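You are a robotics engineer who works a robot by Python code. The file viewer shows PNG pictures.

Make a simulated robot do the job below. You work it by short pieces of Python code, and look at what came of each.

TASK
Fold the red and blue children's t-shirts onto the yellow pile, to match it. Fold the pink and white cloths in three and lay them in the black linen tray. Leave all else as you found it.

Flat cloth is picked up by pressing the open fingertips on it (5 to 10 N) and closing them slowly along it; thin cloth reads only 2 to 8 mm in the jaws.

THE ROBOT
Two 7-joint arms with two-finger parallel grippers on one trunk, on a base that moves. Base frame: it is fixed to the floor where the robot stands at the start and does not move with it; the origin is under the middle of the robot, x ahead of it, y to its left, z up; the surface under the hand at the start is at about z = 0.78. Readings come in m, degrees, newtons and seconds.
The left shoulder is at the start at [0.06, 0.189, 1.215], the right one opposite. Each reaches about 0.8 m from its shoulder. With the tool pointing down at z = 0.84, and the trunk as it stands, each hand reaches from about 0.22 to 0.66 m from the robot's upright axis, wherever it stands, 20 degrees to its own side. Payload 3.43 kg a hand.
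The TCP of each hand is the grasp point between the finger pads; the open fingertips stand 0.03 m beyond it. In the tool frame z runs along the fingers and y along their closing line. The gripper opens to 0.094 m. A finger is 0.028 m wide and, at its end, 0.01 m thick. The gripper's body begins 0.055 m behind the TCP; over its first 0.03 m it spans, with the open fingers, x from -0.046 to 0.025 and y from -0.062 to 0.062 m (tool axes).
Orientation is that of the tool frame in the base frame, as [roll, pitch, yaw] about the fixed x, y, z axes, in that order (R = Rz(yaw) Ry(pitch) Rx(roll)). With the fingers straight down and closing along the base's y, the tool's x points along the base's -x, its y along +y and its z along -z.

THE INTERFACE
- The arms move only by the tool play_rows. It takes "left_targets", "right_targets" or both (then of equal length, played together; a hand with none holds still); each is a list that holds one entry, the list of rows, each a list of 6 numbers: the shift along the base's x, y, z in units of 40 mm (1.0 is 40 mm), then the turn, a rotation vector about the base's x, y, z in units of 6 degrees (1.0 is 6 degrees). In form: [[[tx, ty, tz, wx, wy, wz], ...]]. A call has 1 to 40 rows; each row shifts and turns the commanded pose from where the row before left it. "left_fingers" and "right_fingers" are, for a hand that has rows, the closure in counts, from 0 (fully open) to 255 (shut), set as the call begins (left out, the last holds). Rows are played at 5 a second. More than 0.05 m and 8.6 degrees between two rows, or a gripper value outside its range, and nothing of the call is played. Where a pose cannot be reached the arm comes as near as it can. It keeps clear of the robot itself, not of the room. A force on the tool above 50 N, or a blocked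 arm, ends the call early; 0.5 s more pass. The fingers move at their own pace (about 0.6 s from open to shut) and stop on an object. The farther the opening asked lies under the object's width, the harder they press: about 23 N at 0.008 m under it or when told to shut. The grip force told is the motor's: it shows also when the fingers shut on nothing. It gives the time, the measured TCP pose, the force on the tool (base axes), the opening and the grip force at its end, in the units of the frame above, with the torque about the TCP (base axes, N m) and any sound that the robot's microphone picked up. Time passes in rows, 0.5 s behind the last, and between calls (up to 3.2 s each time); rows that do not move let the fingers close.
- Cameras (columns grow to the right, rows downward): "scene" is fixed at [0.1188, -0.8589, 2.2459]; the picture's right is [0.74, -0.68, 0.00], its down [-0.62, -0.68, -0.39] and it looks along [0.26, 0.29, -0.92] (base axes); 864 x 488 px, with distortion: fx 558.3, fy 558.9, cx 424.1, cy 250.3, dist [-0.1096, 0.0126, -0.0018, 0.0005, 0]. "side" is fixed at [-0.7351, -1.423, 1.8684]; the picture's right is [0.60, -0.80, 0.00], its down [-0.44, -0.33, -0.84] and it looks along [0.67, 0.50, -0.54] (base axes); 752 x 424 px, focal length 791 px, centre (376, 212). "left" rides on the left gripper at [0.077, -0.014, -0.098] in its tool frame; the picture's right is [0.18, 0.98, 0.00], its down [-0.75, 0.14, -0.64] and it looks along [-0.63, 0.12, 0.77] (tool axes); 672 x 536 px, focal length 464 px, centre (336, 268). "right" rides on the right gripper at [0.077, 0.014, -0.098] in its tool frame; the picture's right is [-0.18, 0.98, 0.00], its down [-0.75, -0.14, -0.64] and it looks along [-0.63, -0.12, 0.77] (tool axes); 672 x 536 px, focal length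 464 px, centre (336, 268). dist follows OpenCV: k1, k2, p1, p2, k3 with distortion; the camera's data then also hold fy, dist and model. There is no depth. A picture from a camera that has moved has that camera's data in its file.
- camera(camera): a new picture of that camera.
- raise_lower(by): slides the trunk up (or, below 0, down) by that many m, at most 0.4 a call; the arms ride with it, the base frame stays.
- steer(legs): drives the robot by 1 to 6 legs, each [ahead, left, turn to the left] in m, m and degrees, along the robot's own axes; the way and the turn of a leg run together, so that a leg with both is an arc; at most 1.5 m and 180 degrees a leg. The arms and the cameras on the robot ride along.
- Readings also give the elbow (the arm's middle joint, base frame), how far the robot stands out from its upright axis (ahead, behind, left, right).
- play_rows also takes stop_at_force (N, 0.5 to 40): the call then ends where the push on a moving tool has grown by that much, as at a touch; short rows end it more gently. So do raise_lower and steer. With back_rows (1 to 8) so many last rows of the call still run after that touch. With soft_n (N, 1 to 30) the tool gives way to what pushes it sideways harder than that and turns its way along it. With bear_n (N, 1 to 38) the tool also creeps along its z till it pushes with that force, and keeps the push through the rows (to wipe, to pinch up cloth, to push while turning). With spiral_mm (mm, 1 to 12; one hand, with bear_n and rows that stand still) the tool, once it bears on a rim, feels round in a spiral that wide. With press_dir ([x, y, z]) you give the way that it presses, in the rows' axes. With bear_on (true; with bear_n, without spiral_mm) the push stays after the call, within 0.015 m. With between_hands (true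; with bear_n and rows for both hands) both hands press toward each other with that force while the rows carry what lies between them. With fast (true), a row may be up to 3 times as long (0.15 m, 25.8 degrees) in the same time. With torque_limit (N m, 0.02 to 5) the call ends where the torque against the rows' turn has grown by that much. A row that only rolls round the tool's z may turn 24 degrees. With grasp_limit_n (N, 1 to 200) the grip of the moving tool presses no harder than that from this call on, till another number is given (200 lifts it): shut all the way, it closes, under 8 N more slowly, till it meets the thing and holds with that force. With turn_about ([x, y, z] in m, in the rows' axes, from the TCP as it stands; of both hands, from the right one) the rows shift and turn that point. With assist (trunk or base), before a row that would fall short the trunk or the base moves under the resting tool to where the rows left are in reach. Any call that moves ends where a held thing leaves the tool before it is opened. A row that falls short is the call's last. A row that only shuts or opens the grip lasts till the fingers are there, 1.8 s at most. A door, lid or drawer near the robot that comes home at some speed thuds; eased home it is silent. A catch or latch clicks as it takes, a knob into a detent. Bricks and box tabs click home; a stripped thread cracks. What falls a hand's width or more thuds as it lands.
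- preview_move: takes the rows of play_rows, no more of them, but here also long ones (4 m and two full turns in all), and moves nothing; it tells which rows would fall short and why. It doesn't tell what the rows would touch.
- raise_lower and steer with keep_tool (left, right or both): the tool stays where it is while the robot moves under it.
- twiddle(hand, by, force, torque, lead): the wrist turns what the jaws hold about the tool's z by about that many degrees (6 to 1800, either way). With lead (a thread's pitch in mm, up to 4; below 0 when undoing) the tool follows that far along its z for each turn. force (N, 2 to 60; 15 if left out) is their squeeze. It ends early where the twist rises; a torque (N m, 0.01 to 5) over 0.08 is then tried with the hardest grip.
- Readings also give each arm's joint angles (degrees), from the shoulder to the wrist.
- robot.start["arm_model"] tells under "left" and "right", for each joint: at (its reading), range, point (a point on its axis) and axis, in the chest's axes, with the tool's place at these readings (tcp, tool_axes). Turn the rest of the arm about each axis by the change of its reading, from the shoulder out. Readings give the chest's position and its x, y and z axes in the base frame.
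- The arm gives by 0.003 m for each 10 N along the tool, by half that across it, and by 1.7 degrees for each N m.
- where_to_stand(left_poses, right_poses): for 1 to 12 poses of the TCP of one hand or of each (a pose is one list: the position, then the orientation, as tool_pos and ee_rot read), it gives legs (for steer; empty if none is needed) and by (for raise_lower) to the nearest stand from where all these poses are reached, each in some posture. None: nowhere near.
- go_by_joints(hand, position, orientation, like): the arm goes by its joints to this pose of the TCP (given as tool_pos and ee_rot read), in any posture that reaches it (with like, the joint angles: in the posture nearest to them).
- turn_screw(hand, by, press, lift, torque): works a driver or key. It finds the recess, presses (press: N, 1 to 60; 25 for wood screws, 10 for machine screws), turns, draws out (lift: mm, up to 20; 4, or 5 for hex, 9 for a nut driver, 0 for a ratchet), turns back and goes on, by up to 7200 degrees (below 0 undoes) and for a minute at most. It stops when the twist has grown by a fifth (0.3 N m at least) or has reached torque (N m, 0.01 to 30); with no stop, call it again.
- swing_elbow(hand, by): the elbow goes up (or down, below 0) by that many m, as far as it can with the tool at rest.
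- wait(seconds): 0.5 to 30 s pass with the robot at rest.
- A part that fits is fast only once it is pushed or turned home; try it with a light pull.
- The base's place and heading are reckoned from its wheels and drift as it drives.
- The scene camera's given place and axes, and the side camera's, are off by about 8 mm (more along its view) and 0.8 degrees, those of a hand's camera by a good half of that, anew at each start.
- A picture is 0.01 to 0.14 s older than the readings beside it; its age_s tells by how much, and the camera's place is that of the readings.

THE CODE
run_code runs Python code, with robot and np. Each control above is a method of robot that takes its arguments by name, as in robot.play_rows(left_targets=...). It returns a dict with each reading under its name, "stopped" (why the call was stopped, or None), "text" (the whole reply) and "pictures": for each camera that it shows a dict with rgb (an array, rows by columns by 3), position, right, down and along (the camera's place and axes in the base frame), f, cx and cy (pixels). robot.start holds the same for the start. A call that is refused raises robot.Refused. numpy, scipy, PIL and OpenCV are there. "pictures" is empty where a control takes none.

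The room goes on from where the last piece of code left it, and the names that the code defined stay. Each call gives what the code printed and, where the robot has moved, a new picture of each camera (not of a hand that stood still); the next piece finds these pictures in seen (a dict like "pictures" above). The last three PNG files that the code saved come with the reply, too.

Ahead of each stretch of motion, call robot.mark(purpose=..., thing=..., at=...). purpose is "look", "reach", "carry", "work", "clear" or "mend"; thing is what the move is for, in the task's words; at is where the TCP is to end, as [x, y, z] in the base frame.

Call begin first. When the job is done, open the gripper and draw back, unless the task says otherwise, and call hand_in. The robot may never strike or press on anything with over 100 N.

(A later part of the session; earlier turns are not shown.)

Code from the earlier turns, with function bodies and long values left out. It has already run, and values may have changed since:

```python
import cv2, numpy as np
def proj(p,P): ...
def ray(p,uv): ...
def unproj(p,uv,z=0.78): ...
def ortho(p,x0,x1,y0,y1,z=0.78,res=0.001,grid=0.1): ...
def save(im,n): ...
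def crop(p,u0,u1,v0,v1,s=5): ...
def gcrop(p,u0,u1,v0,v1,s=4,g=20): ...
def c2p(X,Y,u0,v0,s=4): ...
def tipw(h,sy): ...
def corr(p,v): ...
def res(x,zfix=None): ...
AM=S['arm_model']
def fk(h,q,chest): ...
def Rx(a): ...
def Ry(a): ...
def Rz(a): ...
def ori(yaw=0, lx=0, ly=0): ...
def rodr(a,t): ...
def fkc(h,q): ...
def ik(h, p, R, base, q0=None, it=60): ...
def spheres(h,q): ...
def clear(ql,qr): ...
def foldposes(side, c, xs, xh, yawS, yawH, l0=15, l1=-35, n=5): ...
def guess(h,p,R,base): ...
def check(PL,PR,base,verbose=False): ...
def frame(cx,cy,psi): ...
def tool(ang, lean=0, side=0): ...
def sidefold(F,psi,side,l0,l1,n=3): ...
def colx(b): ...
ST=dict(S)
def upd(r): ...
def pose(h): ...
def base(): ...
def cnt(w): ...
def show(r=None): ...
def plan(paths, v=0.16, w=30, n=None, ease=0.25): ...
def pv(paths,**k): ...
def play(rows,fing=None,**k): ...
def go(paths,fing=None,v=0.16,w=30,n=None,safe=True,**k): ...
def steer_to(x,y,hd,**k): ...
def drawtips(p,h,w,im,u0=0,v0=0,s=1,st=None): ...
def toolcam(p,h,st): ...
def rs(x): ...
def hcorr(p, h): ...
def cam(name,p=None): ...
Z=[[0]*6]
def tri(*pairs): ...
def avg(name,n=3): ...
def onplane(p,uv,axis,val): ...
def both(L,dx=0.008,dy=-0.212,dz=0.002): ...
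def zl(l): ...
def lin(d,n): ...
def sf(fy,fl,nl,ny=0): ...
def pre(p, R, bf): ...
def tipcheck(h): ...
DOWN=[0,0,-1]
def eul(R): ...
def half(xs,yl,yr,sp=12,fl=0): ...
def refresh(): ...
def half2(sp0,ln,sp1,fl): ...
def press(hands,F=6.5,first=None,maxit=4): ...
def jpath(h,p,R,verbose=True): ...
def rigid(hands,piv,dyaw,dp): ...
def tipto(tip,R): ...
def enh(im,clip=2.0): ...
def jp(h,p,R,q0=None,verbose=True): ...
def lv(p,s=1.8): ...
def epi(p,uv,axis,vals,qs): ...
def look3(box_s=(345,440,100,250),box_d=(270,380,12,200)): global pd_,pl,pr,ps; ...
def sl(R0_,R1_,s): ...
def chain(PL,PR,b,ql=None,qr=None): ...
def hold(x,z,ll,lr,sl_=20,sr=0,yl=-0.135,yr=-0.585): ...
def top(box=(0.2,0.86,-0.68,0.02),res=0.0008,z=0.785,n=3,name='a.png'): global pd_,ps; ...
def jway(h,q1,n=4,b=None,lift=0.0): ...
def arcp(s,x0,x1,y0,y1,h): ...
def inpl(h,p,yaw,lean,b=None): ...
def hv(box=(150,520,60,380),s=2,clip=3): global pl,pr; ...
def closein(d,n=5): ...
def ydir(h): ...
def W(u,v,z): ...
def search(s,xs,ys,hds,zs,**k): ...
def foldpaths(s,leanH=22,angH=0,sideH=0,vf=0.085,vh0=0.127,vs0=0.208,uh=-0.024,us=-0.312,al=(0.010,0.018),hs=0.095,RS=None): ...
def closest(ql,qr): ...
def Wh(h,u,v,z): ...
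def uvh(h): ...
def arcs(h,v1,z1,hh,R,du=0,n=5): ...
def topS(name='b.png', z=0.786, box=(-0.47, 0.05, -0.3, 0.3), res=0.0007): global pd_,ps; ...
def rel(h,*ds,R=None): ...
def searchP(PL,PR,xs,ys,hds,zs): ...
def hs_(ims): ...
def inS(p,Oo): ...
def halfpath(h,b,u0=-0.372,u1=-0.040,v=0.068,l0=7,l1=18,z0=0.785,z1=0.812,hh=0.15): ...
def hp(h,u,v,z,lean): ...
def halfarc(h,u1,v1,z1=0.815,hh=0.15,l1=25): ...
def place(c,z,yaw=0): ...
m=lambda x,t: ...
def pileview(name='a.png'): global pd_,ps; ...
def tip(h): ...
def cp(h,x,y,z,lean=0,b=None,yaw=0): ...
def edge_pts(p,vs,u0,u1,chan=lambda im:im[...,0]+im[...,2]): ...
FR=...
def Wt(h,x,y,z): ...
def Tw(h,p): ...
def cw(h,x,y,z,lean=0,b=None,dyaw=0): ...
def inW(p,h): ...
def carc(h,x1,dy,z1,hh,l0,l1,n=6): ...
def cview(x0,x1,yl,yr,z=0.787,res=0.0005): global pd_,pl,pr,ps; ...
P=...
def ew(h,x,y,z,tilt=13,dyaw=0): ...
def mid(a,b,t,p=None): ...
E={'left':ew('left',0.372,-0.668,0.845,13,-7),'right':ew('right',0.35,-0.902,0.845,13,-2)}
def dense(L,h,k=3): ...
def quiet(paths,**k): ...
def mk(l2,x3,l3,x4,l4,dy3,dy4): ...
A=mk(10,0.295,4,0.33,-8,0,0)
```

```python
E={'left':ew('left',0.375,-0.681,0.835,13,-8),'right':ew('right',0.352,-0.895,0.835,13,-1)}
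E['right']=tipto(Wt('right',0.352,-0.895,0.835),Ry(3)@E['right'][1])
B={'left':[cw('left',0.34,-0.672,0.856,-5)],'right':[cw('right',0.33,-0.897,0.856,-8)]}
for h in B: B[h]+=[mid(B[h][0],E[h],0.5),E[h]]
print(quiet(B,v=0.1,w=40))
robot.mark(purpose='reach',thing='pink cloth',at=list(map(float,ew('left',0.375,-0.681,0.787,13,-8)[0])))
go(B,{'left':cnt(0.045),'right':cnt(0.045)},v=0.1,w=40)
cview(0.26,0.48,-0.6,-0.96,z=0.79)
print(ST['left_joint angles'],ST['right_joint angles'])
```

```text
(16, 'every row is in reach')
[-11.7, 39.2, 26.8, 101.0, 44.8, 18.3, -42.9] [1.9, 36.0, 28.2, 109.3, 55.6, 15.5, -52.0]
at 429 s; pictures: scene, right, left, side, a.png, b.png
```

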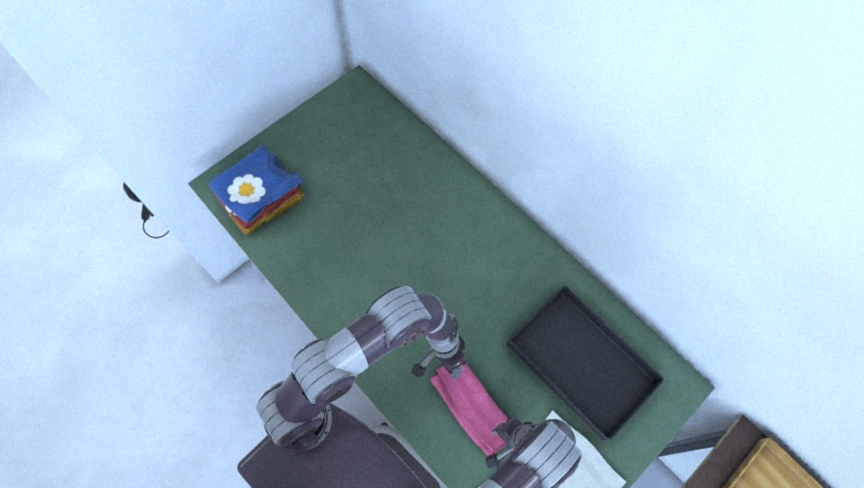

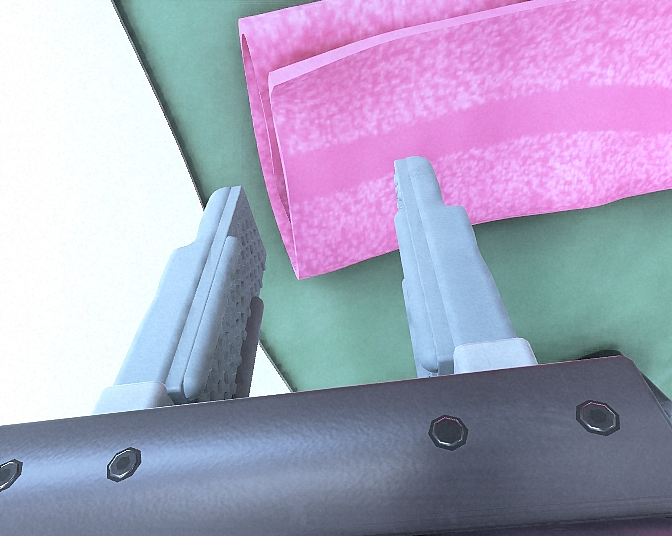

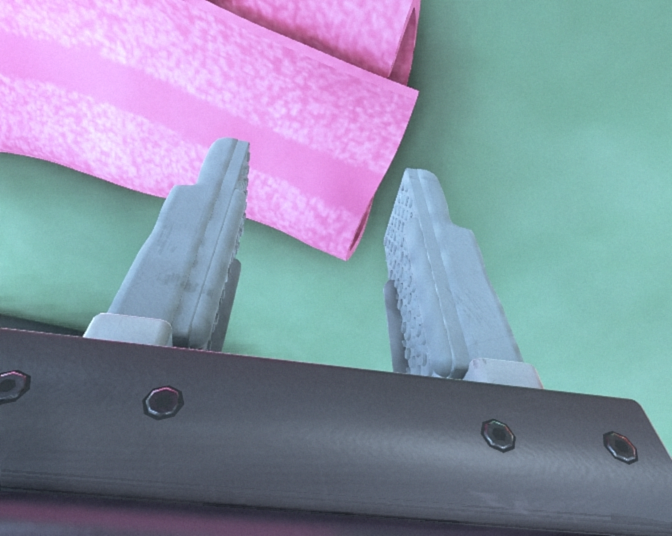

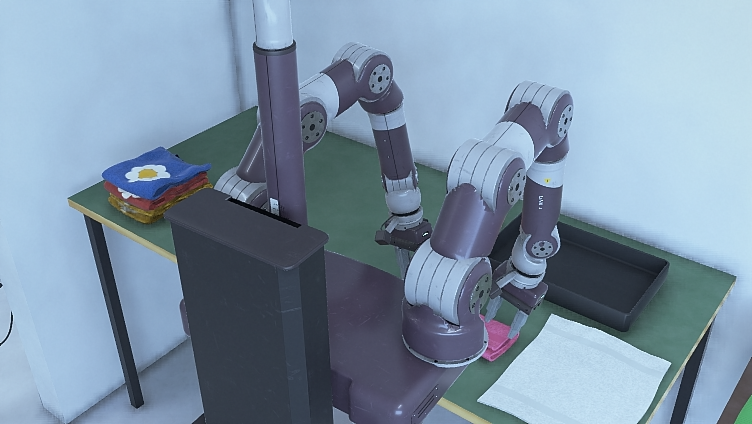

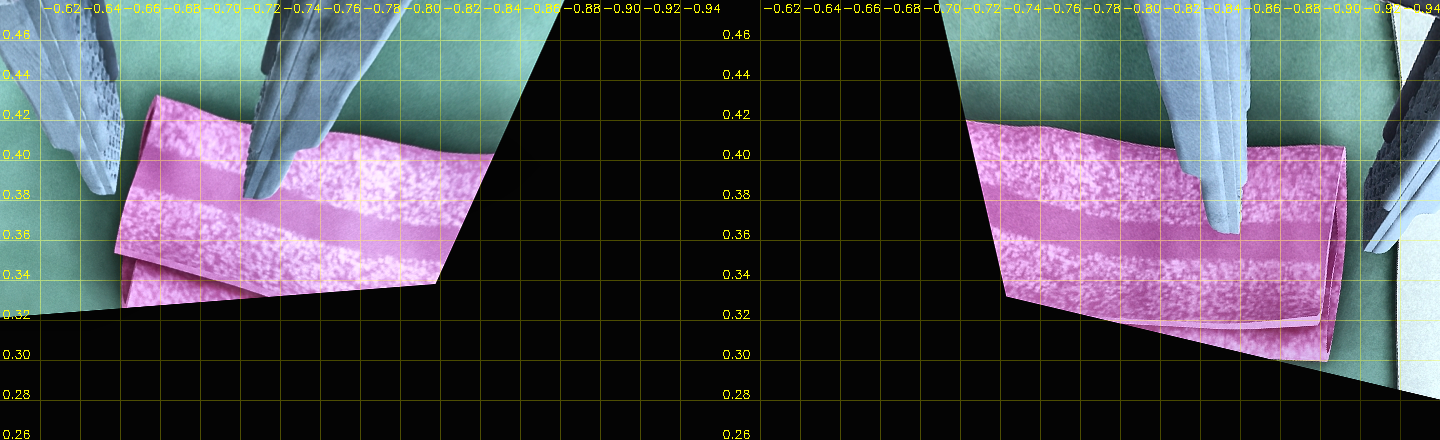

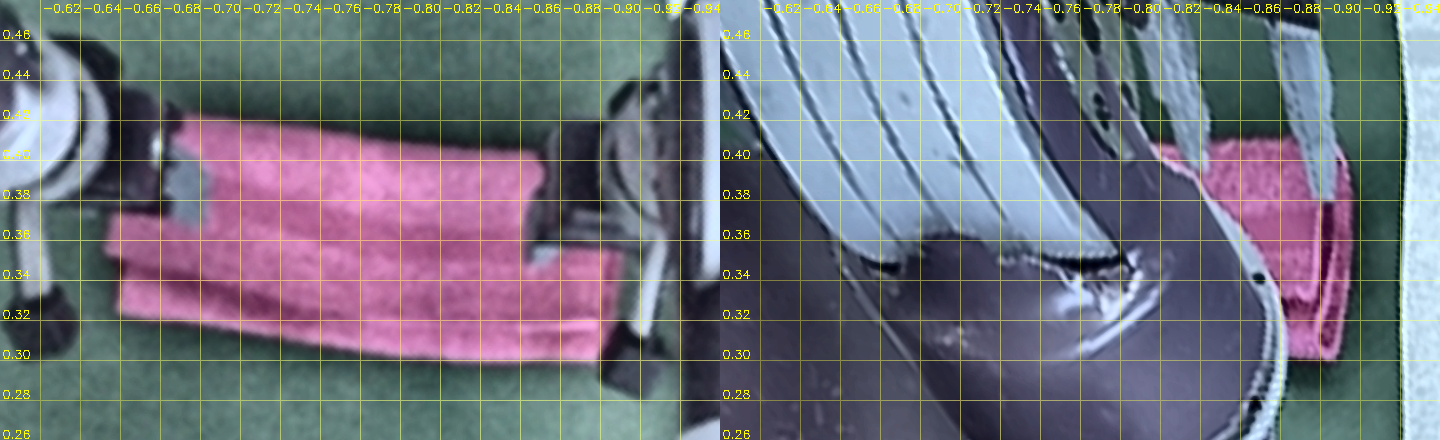

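```python
E={'left':ew('left',0.378,-0.678,0.792,10,-10),'right':ew('right',0.354,-0.895,0.794,10,1)}
go({h:[E[h]] for h in E},v=0.06)
r=play({h:Z*7 for h in E},bear_n=6.5,press_dir=DOWN)
for h in P: print(Tw(h,tip(h)).round(4),ST[h+'_force'],ST[h+'_torque'],ST[h+'_gripper_width'])
print(ST['left_joint angles'],ST['right_joint angles'])
hv((160,520,40,360),2)
```

```text
[ 0.3785 -0.678   0.7843] [0.2, 0.5, 4.1] [-0.05, 0.0, 0.01] 0.0454
[ 0.3546 -0.8953  0.7868] [0.3, 0.3, 4.7] [0.02, -0.05, 0.01] 0.0449
[-13.0, 46.6, 29.8, 93.8, 46.5, 13.9, -45.8] [-0.1, 35.7, 44.5, 95.3, 67.3, 10.8, -64.4]
at 432 s; pictures: scene, right, left, side, a.png
```

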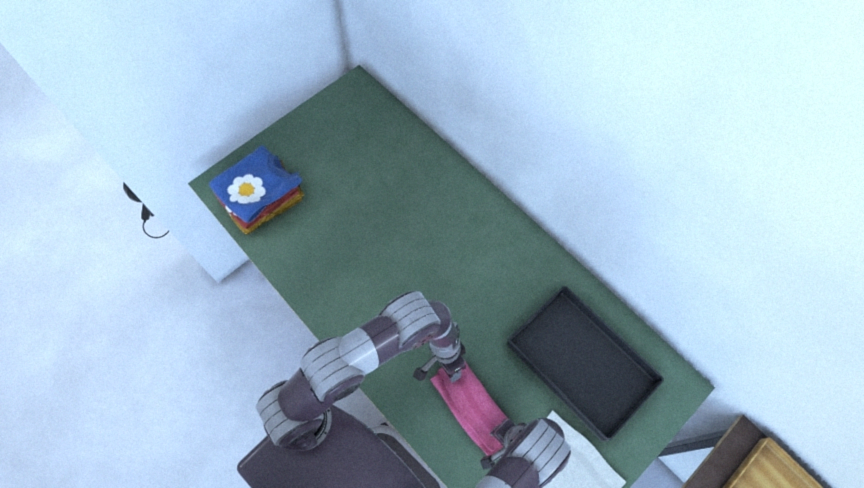

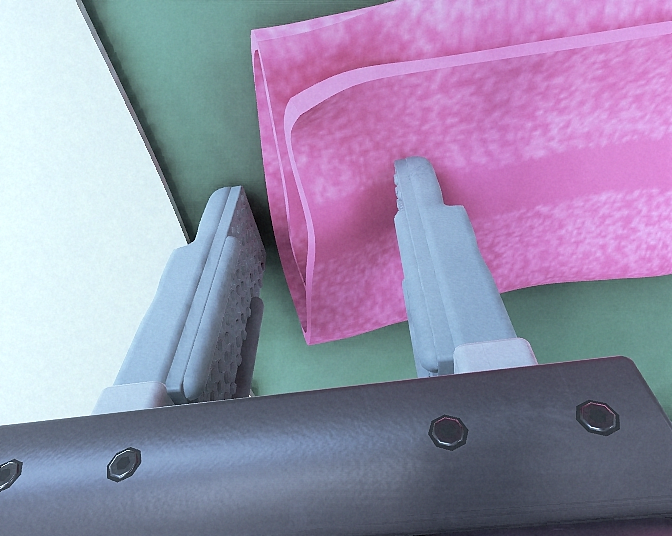

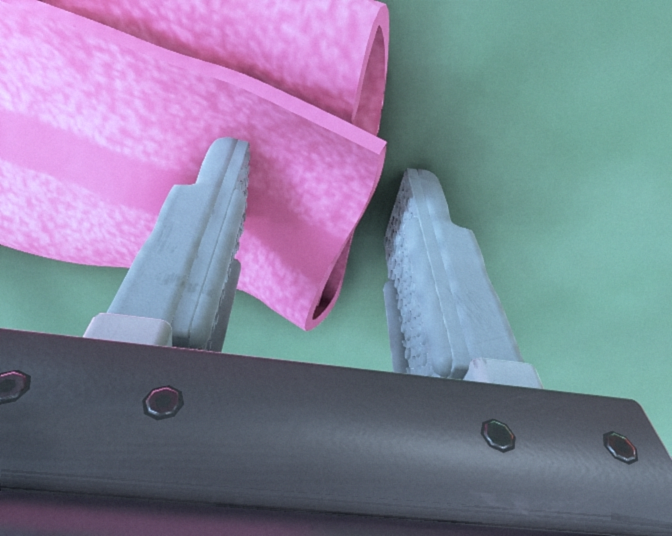

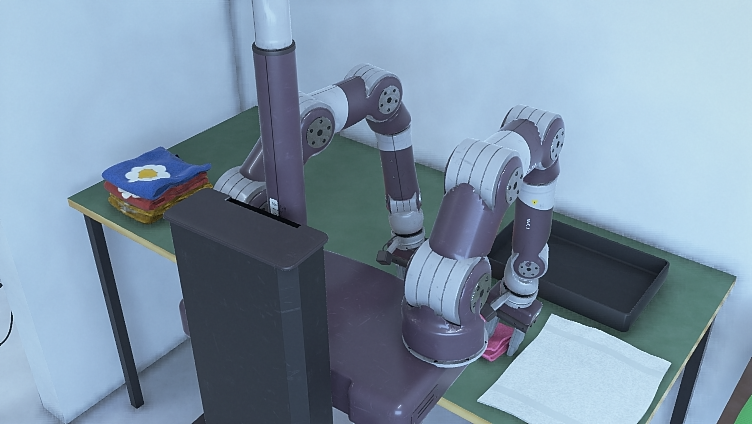

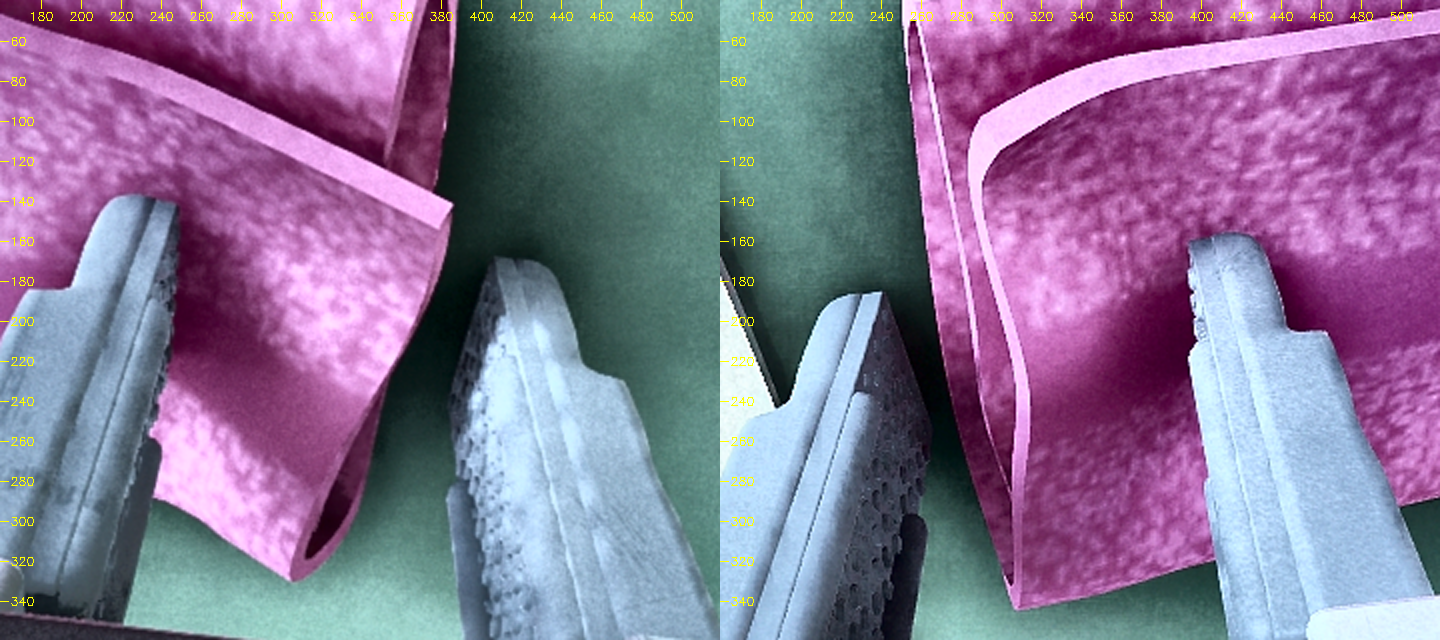

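```python
dl=Rz(FR['yaw']-10)@np.array([0,-1.,0]);dr=Rz(FR['yaw']+1)@np.array([0,1.,0])
closein({'left':dl*0.014+[0,0,-0.001],'right':dr*0.014+[0,0,-0.001]},7)
for h in P: print(Tw(h,tip(h)).round(4),ST[h+'_force'],ST[h+'_torque'],ST[h+'_gripper_width'],ST[h+'_grip_force'])
hv((160,520,40,360),2)
```

```text
[ 0.3763 -0.6908  0.7873] [-0.8, 3.2, 14.7] [0.05, -0.09, 0.02] 0.0073 23.0
[ 0.3542 -0.8811  0.7876] [-0.2, -2.5, 10.4] [0.08, 0.0, 0.02] 0.0153 23.4
at 434 s; pictures: scene, right, left, side, a.png
```

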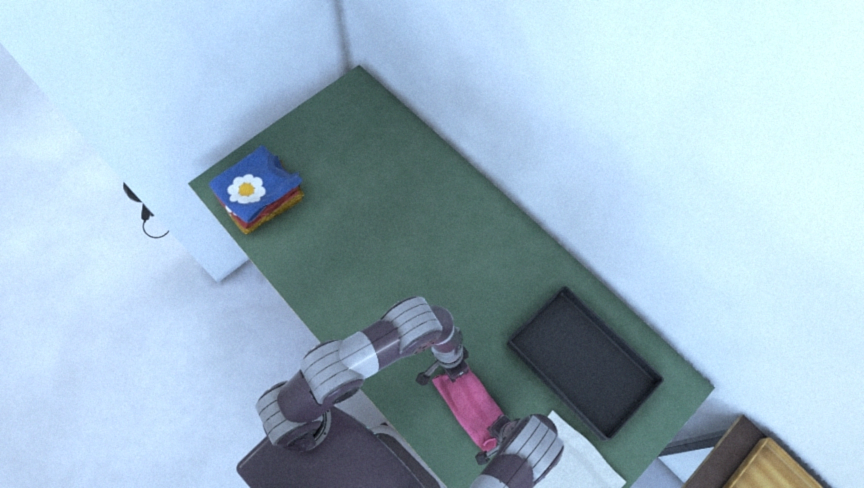

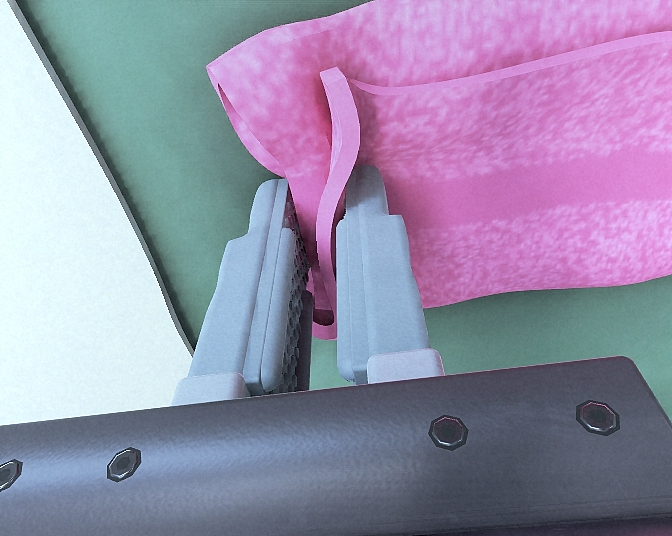

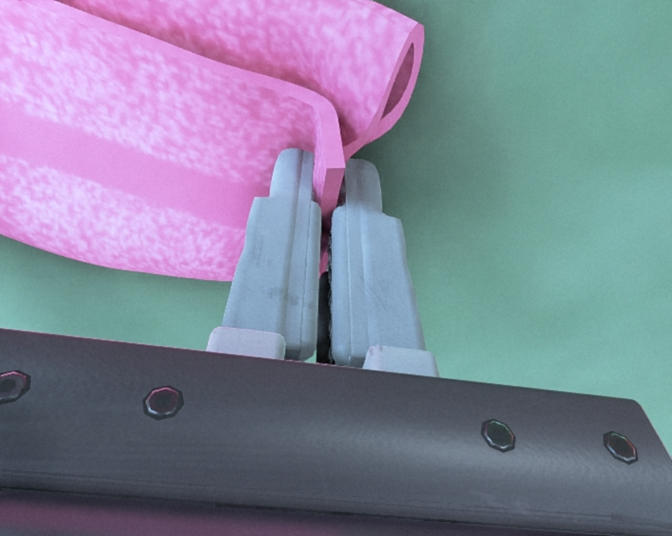

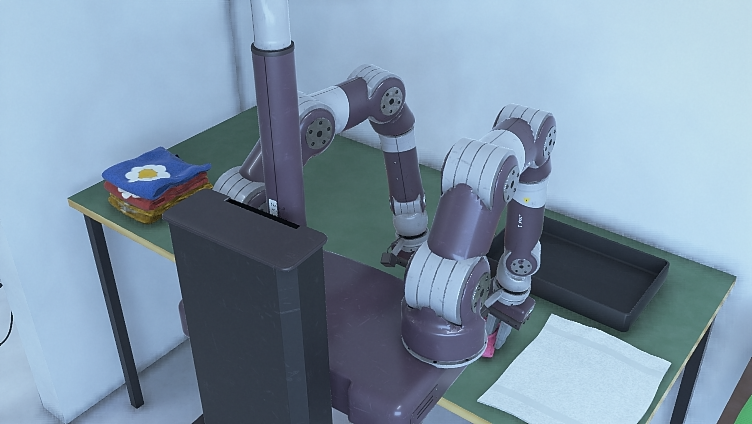

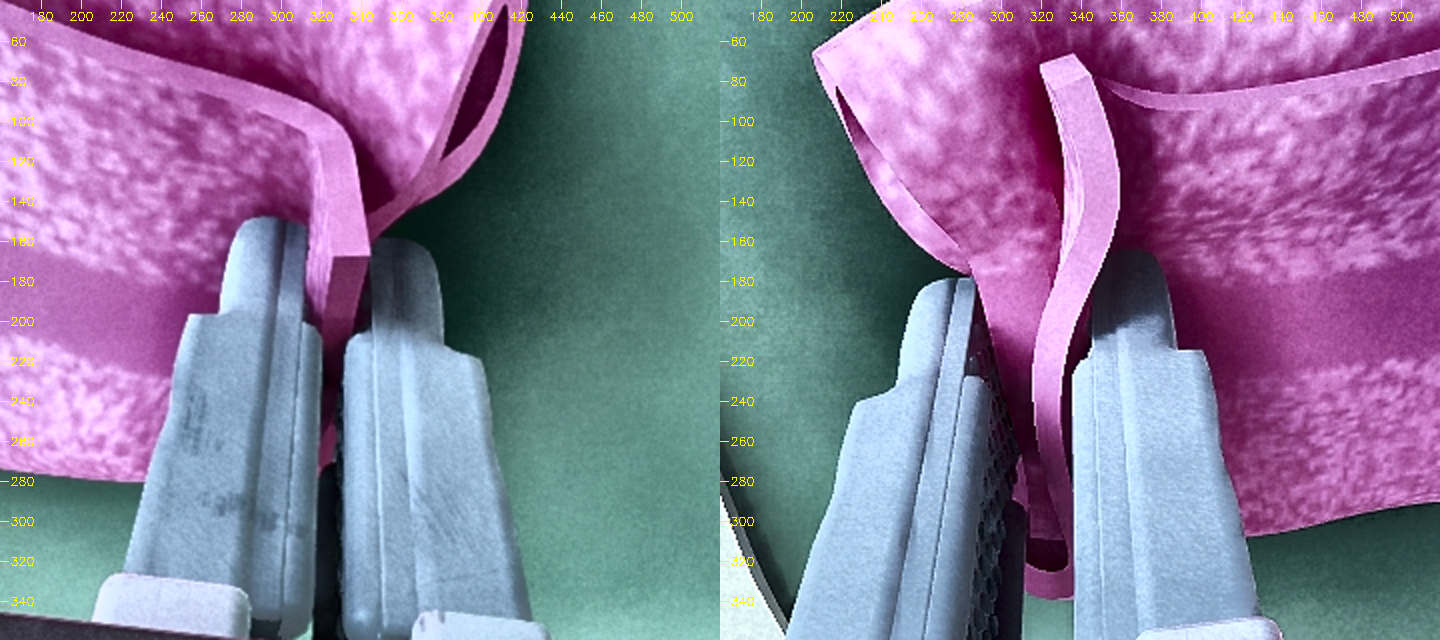

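```python
robot.mark(purpose='carry',thing='pink cloth',at=[0.672,-0.84,0.825])
go({h:rel(h,[0,0,0.03]) for h in P},{'left':255,'right':255},v=0.04,grasp_limit_n=200)
for h in P: print(Tw(h,tip(h)).round(4),ST[h+'_force'],ST[h+'_gripper_width'],ST[h+'_grip_force'])
hv((160,520,0,360),2)
ps=avg('scene',2);pd_=avg('side',2)
save(np.hstack([gcrop(ps,410,540,340,470,5),gcrop(pd_,430,560,270,400,5)]),'b.png')
```

```text
[ 0.3759 -0.6922  0.8115] [-0.2, -0.4, -0.5] 0.0072 23.3
[ 0.3539 -0.8812  0.8142] [-0.2, 0.7, -0.5] 0.0153 23.2
at 435 s; pictures: scene, right, left, side, a.png, b.png
```

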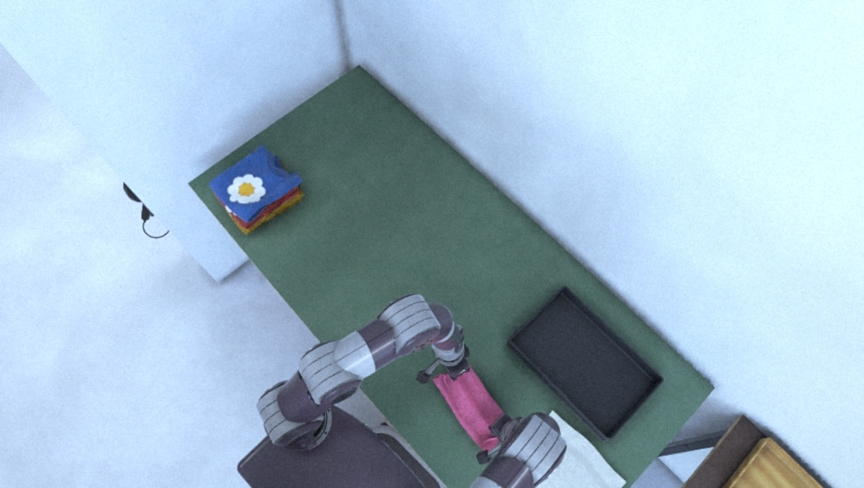

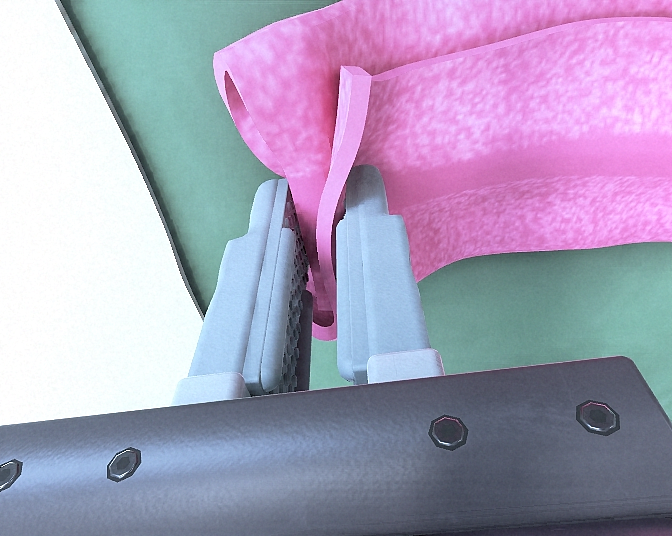

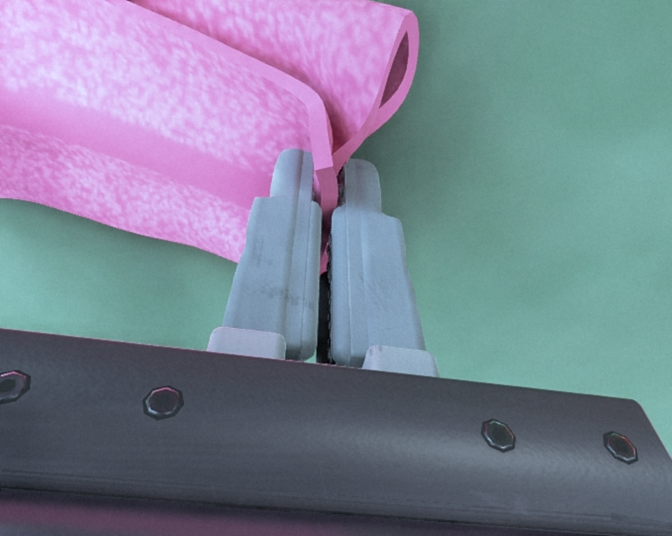

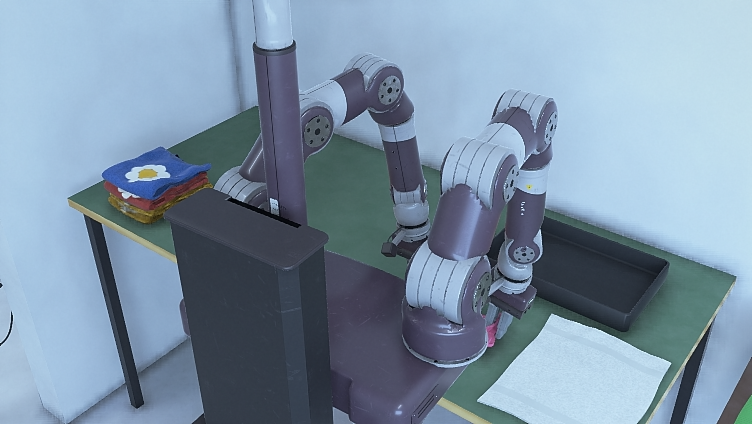

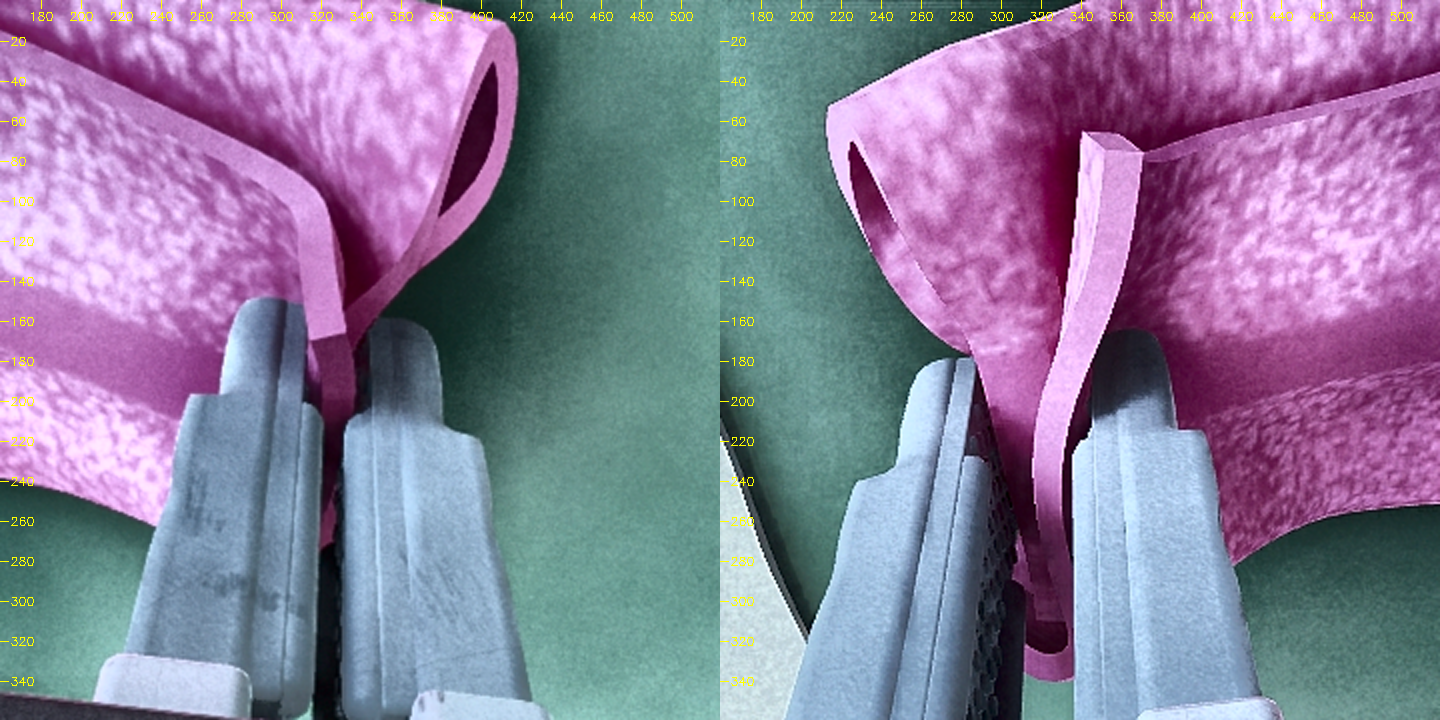

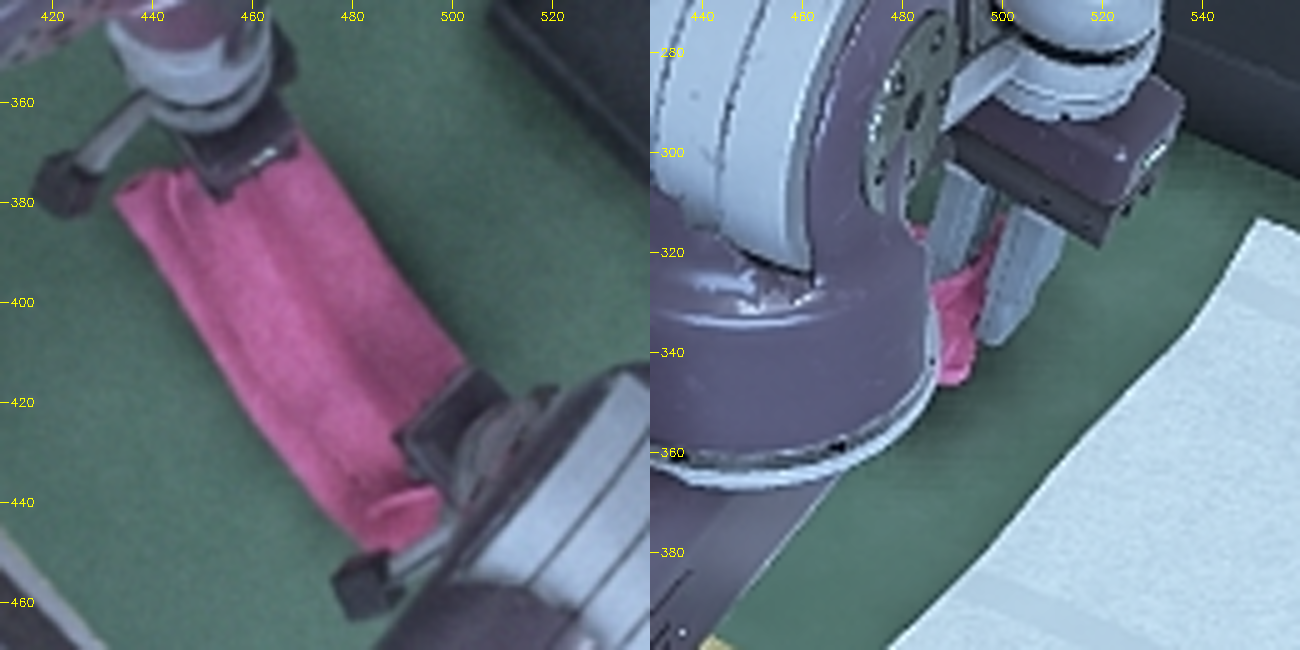

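```python
b=base();bw=(Tw('left',np.r_[b[:2],0])+Tw('right',np.r_[b[:2],0]))/2;print('true base',bw,b,ST['stands out'])
tb=np.array([0.16,-0.875]);dW=np.r_[tb-bw[:2],0];dT=Rz(FR['yaw'])@dW
bf=(b[0]+dT[0],b[1]+dT[1],b[2],b[3]);print(bf)
def place(x,z,yc=-0.903,half=0.097,tl=10):
    return {'left':ew('left',x,yc+half,z,tl,-2),'right':ew('right',x,yc-half,z,tl,4)}
F=place(0.69,0.895);G=place(0.70,0.797)
C={h:[(pose(h)[0]+[0.03,0,0.055],pose(h)[1]),pre(*F[h],bf)] for h in P}
ql,qr=chain(dense(C['left'],'left',2),dense(C['right'],'right',2),b)
_=chain([F['left'],G['left']],[F['right'],G['right']],bf,ql,qr)
print(quiet(C,v=0.12))
```

```text
true base [-0.02000337 -0.76993924  0.        ] (-0.0483, -0.7782, 0.3, 1.1638) [0.46, 0.26, 0.27, 0.26]
(np.float64(0.12595822996973444), np.float64(-0.89253742958576), 0.3, 1.1638)
[ 0.364 -0.716  0.868] [-15.  44.  19. 101.  34.  18. -31.] 0.0001 | [ 0.338 -0.914  0.871] [ -3.  38.  23. 111.  54.  12. -48.] 0.0002 [0.079 0.131]
[ 0.379 -0.716  0.896] [-14.  43.  15. 102.  27.  23. -24.] 0.0 | [ 0.353 -0.914  0.899] [ -3.  41.  10. 117.  41.  15. -35.] 0.0001 [0.079 0.146]
[ 0.43  -0.724  0.91 ] [-13.  49.   8.  93.  20.  31. -13.] 0.0001 | [ 0.415 -0.925  0.912] [ -1.  50.  -2. 108.  23.  26. -20.] 0.0 [0.081 0.21 ]
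[ 0.481 -0.732  0.925] [-13.  56.   2.  81.  15.  41.  -4.] 0.0001 | [ 0.478 -0.936  0.925] [  1.  58.  -7.  93.  16.  38. -15.] 0.0002 [0.084 0.273]
[ 0.656 -0.846  0.925] [-13.  56.   2.  81.  15.  41.  -4.] 0.0001 | [ 0.652 -1.051  0.925] [  1.  58.  -7.  93.  16.  38. -15.] 0.0002 [0.084 0.273]
[ 0.666 -0.846  0.827] [-13.  70.   4.  70.  17.  35.  -6.] 0.0 | [ 0.662 -1.051  0.827] [  1.  72.  -5.  83.  19.  32. -18.] 0.0 [0.084 0.285]
(11, 'every row is in reach')
at 435 s; pictures: scene, side
```

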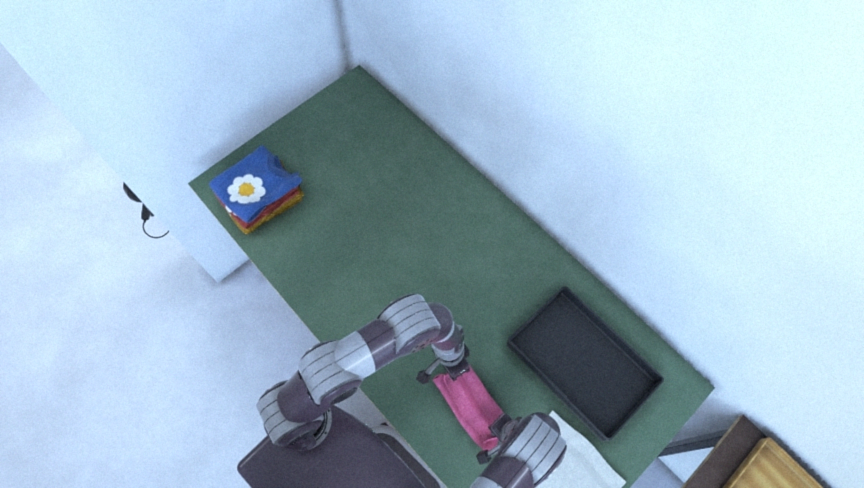

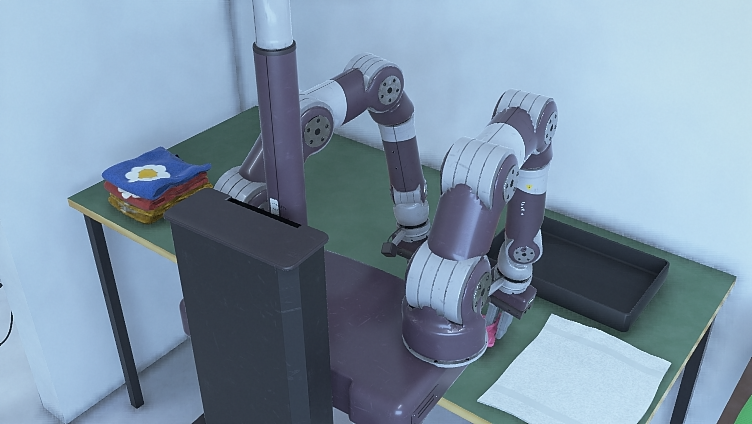

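```python
tb=np.array([0.16,-0.865]);dW=np.r_[tb-bw[:2],0];dT=Rz(FR['yaw'])@dW
bf=(b[0]+dT[0],b[1]+dT[1],b[2],b[3])
C={h:[(pose(h)[0]+[0.02,0,0.058],pose(h)[1]),pre(*F[h],bf)] for h in P}
robot.mark(purpose='carry',thing='pink cloth',at=list(map(float,G['left'][0])))
go(C,v=0.1)
for h in P: print(Tw(h,tip(h)).round(4),ST[h+'_force'],ST[h+'_gripper_width'])
ps=avg('scene',2);pd_=avg('side',2)
save(np.hstack([gcrop(ps,440,570,300,430,5),gcrop(pd_,430,560,210,340,5)]),'b.png')
```

```text
[ 0.5102 -0.7115  0.8944] [-0.1, -1.5, -0.4] 0.0072
[ 0.5103 -0.9048  0.895 ] [0.1, 1.8, -0.2] 0.0153
at 438 s; pictures: scene, right, left, side, b.png
```

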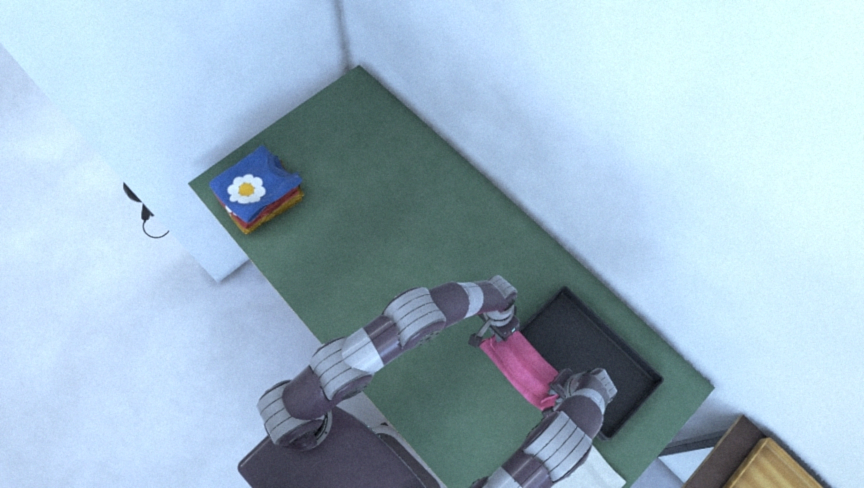

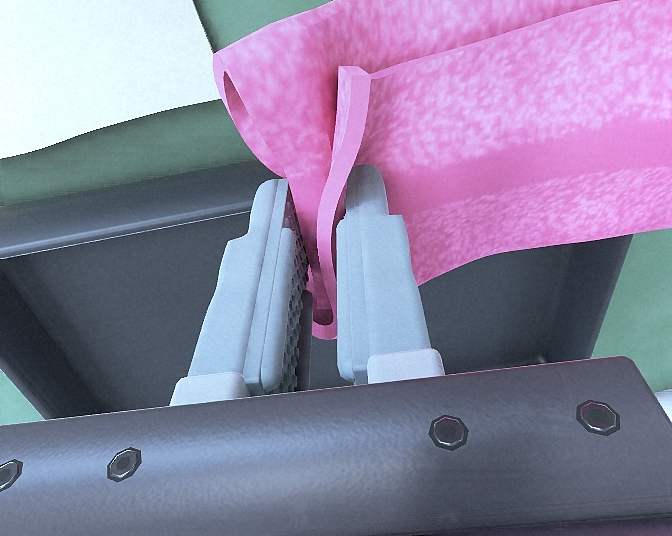

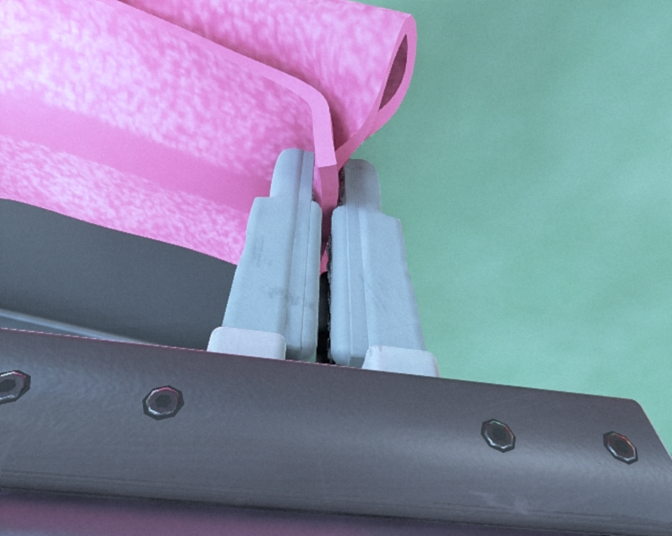

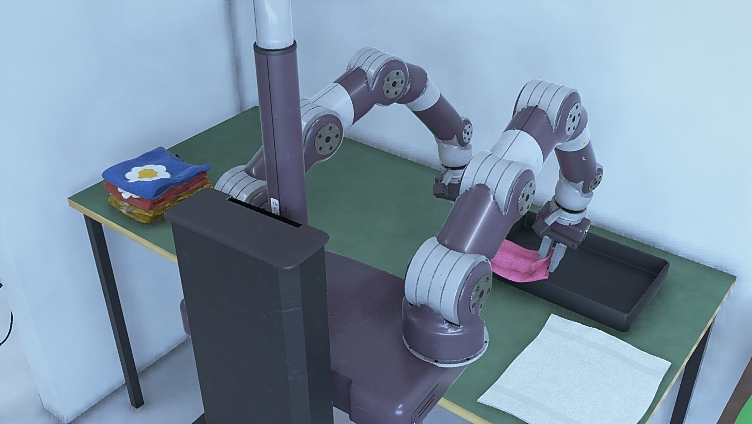

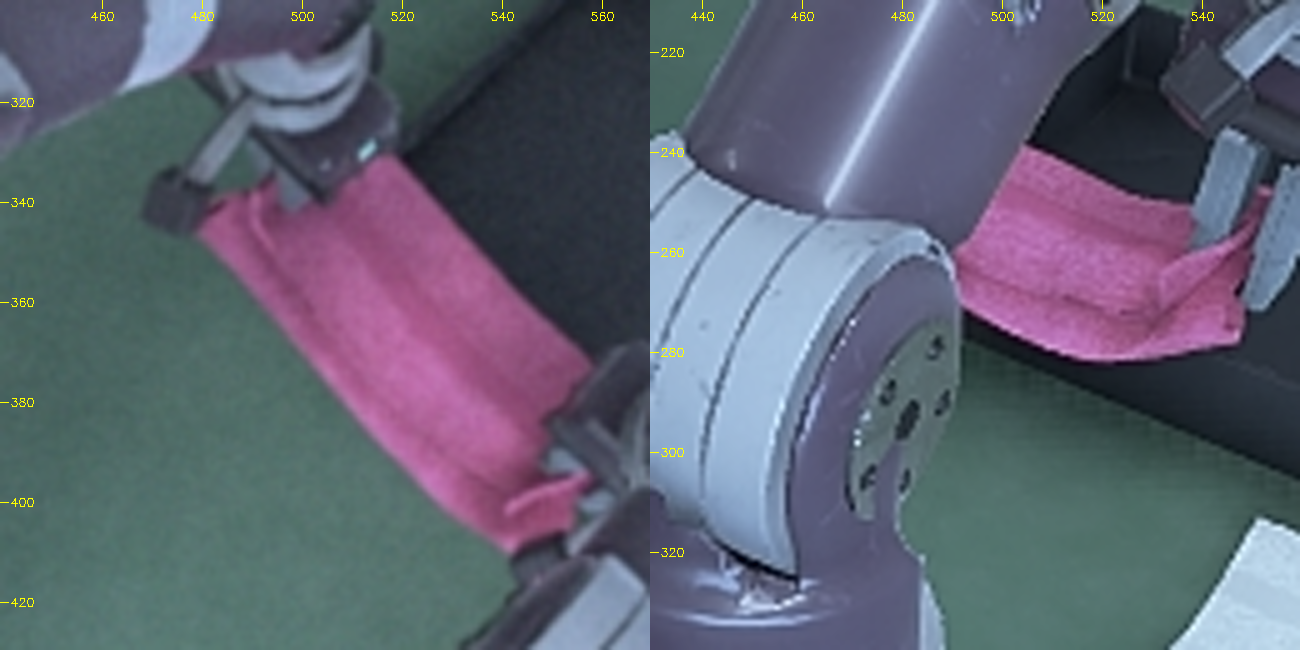

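```python
r=steer_to(bf[0],bf[1],bf[2]);print(r['stopped'],base())
for h in P: print(Tw(h,tip(h)).round(4),ST[h+'_force'],ST[h+'_gripper_width'])
cview(0.5,0.82,-0.68,-1.12,z=0.836,res=0.0006)
```

```text
None (0.1228, -0.8838, 0.2, 1.1638)
[ 0.6894 -0.8078  0.8948] [-0.1, -1.7, -0.5] 0.0072
[ 0.6897 -1.0016  0.895 ] [-0.2, 2.1, -0.3] 0.0153
at 441 s; pictures: scene, right, left, side, a.png, b.png
```

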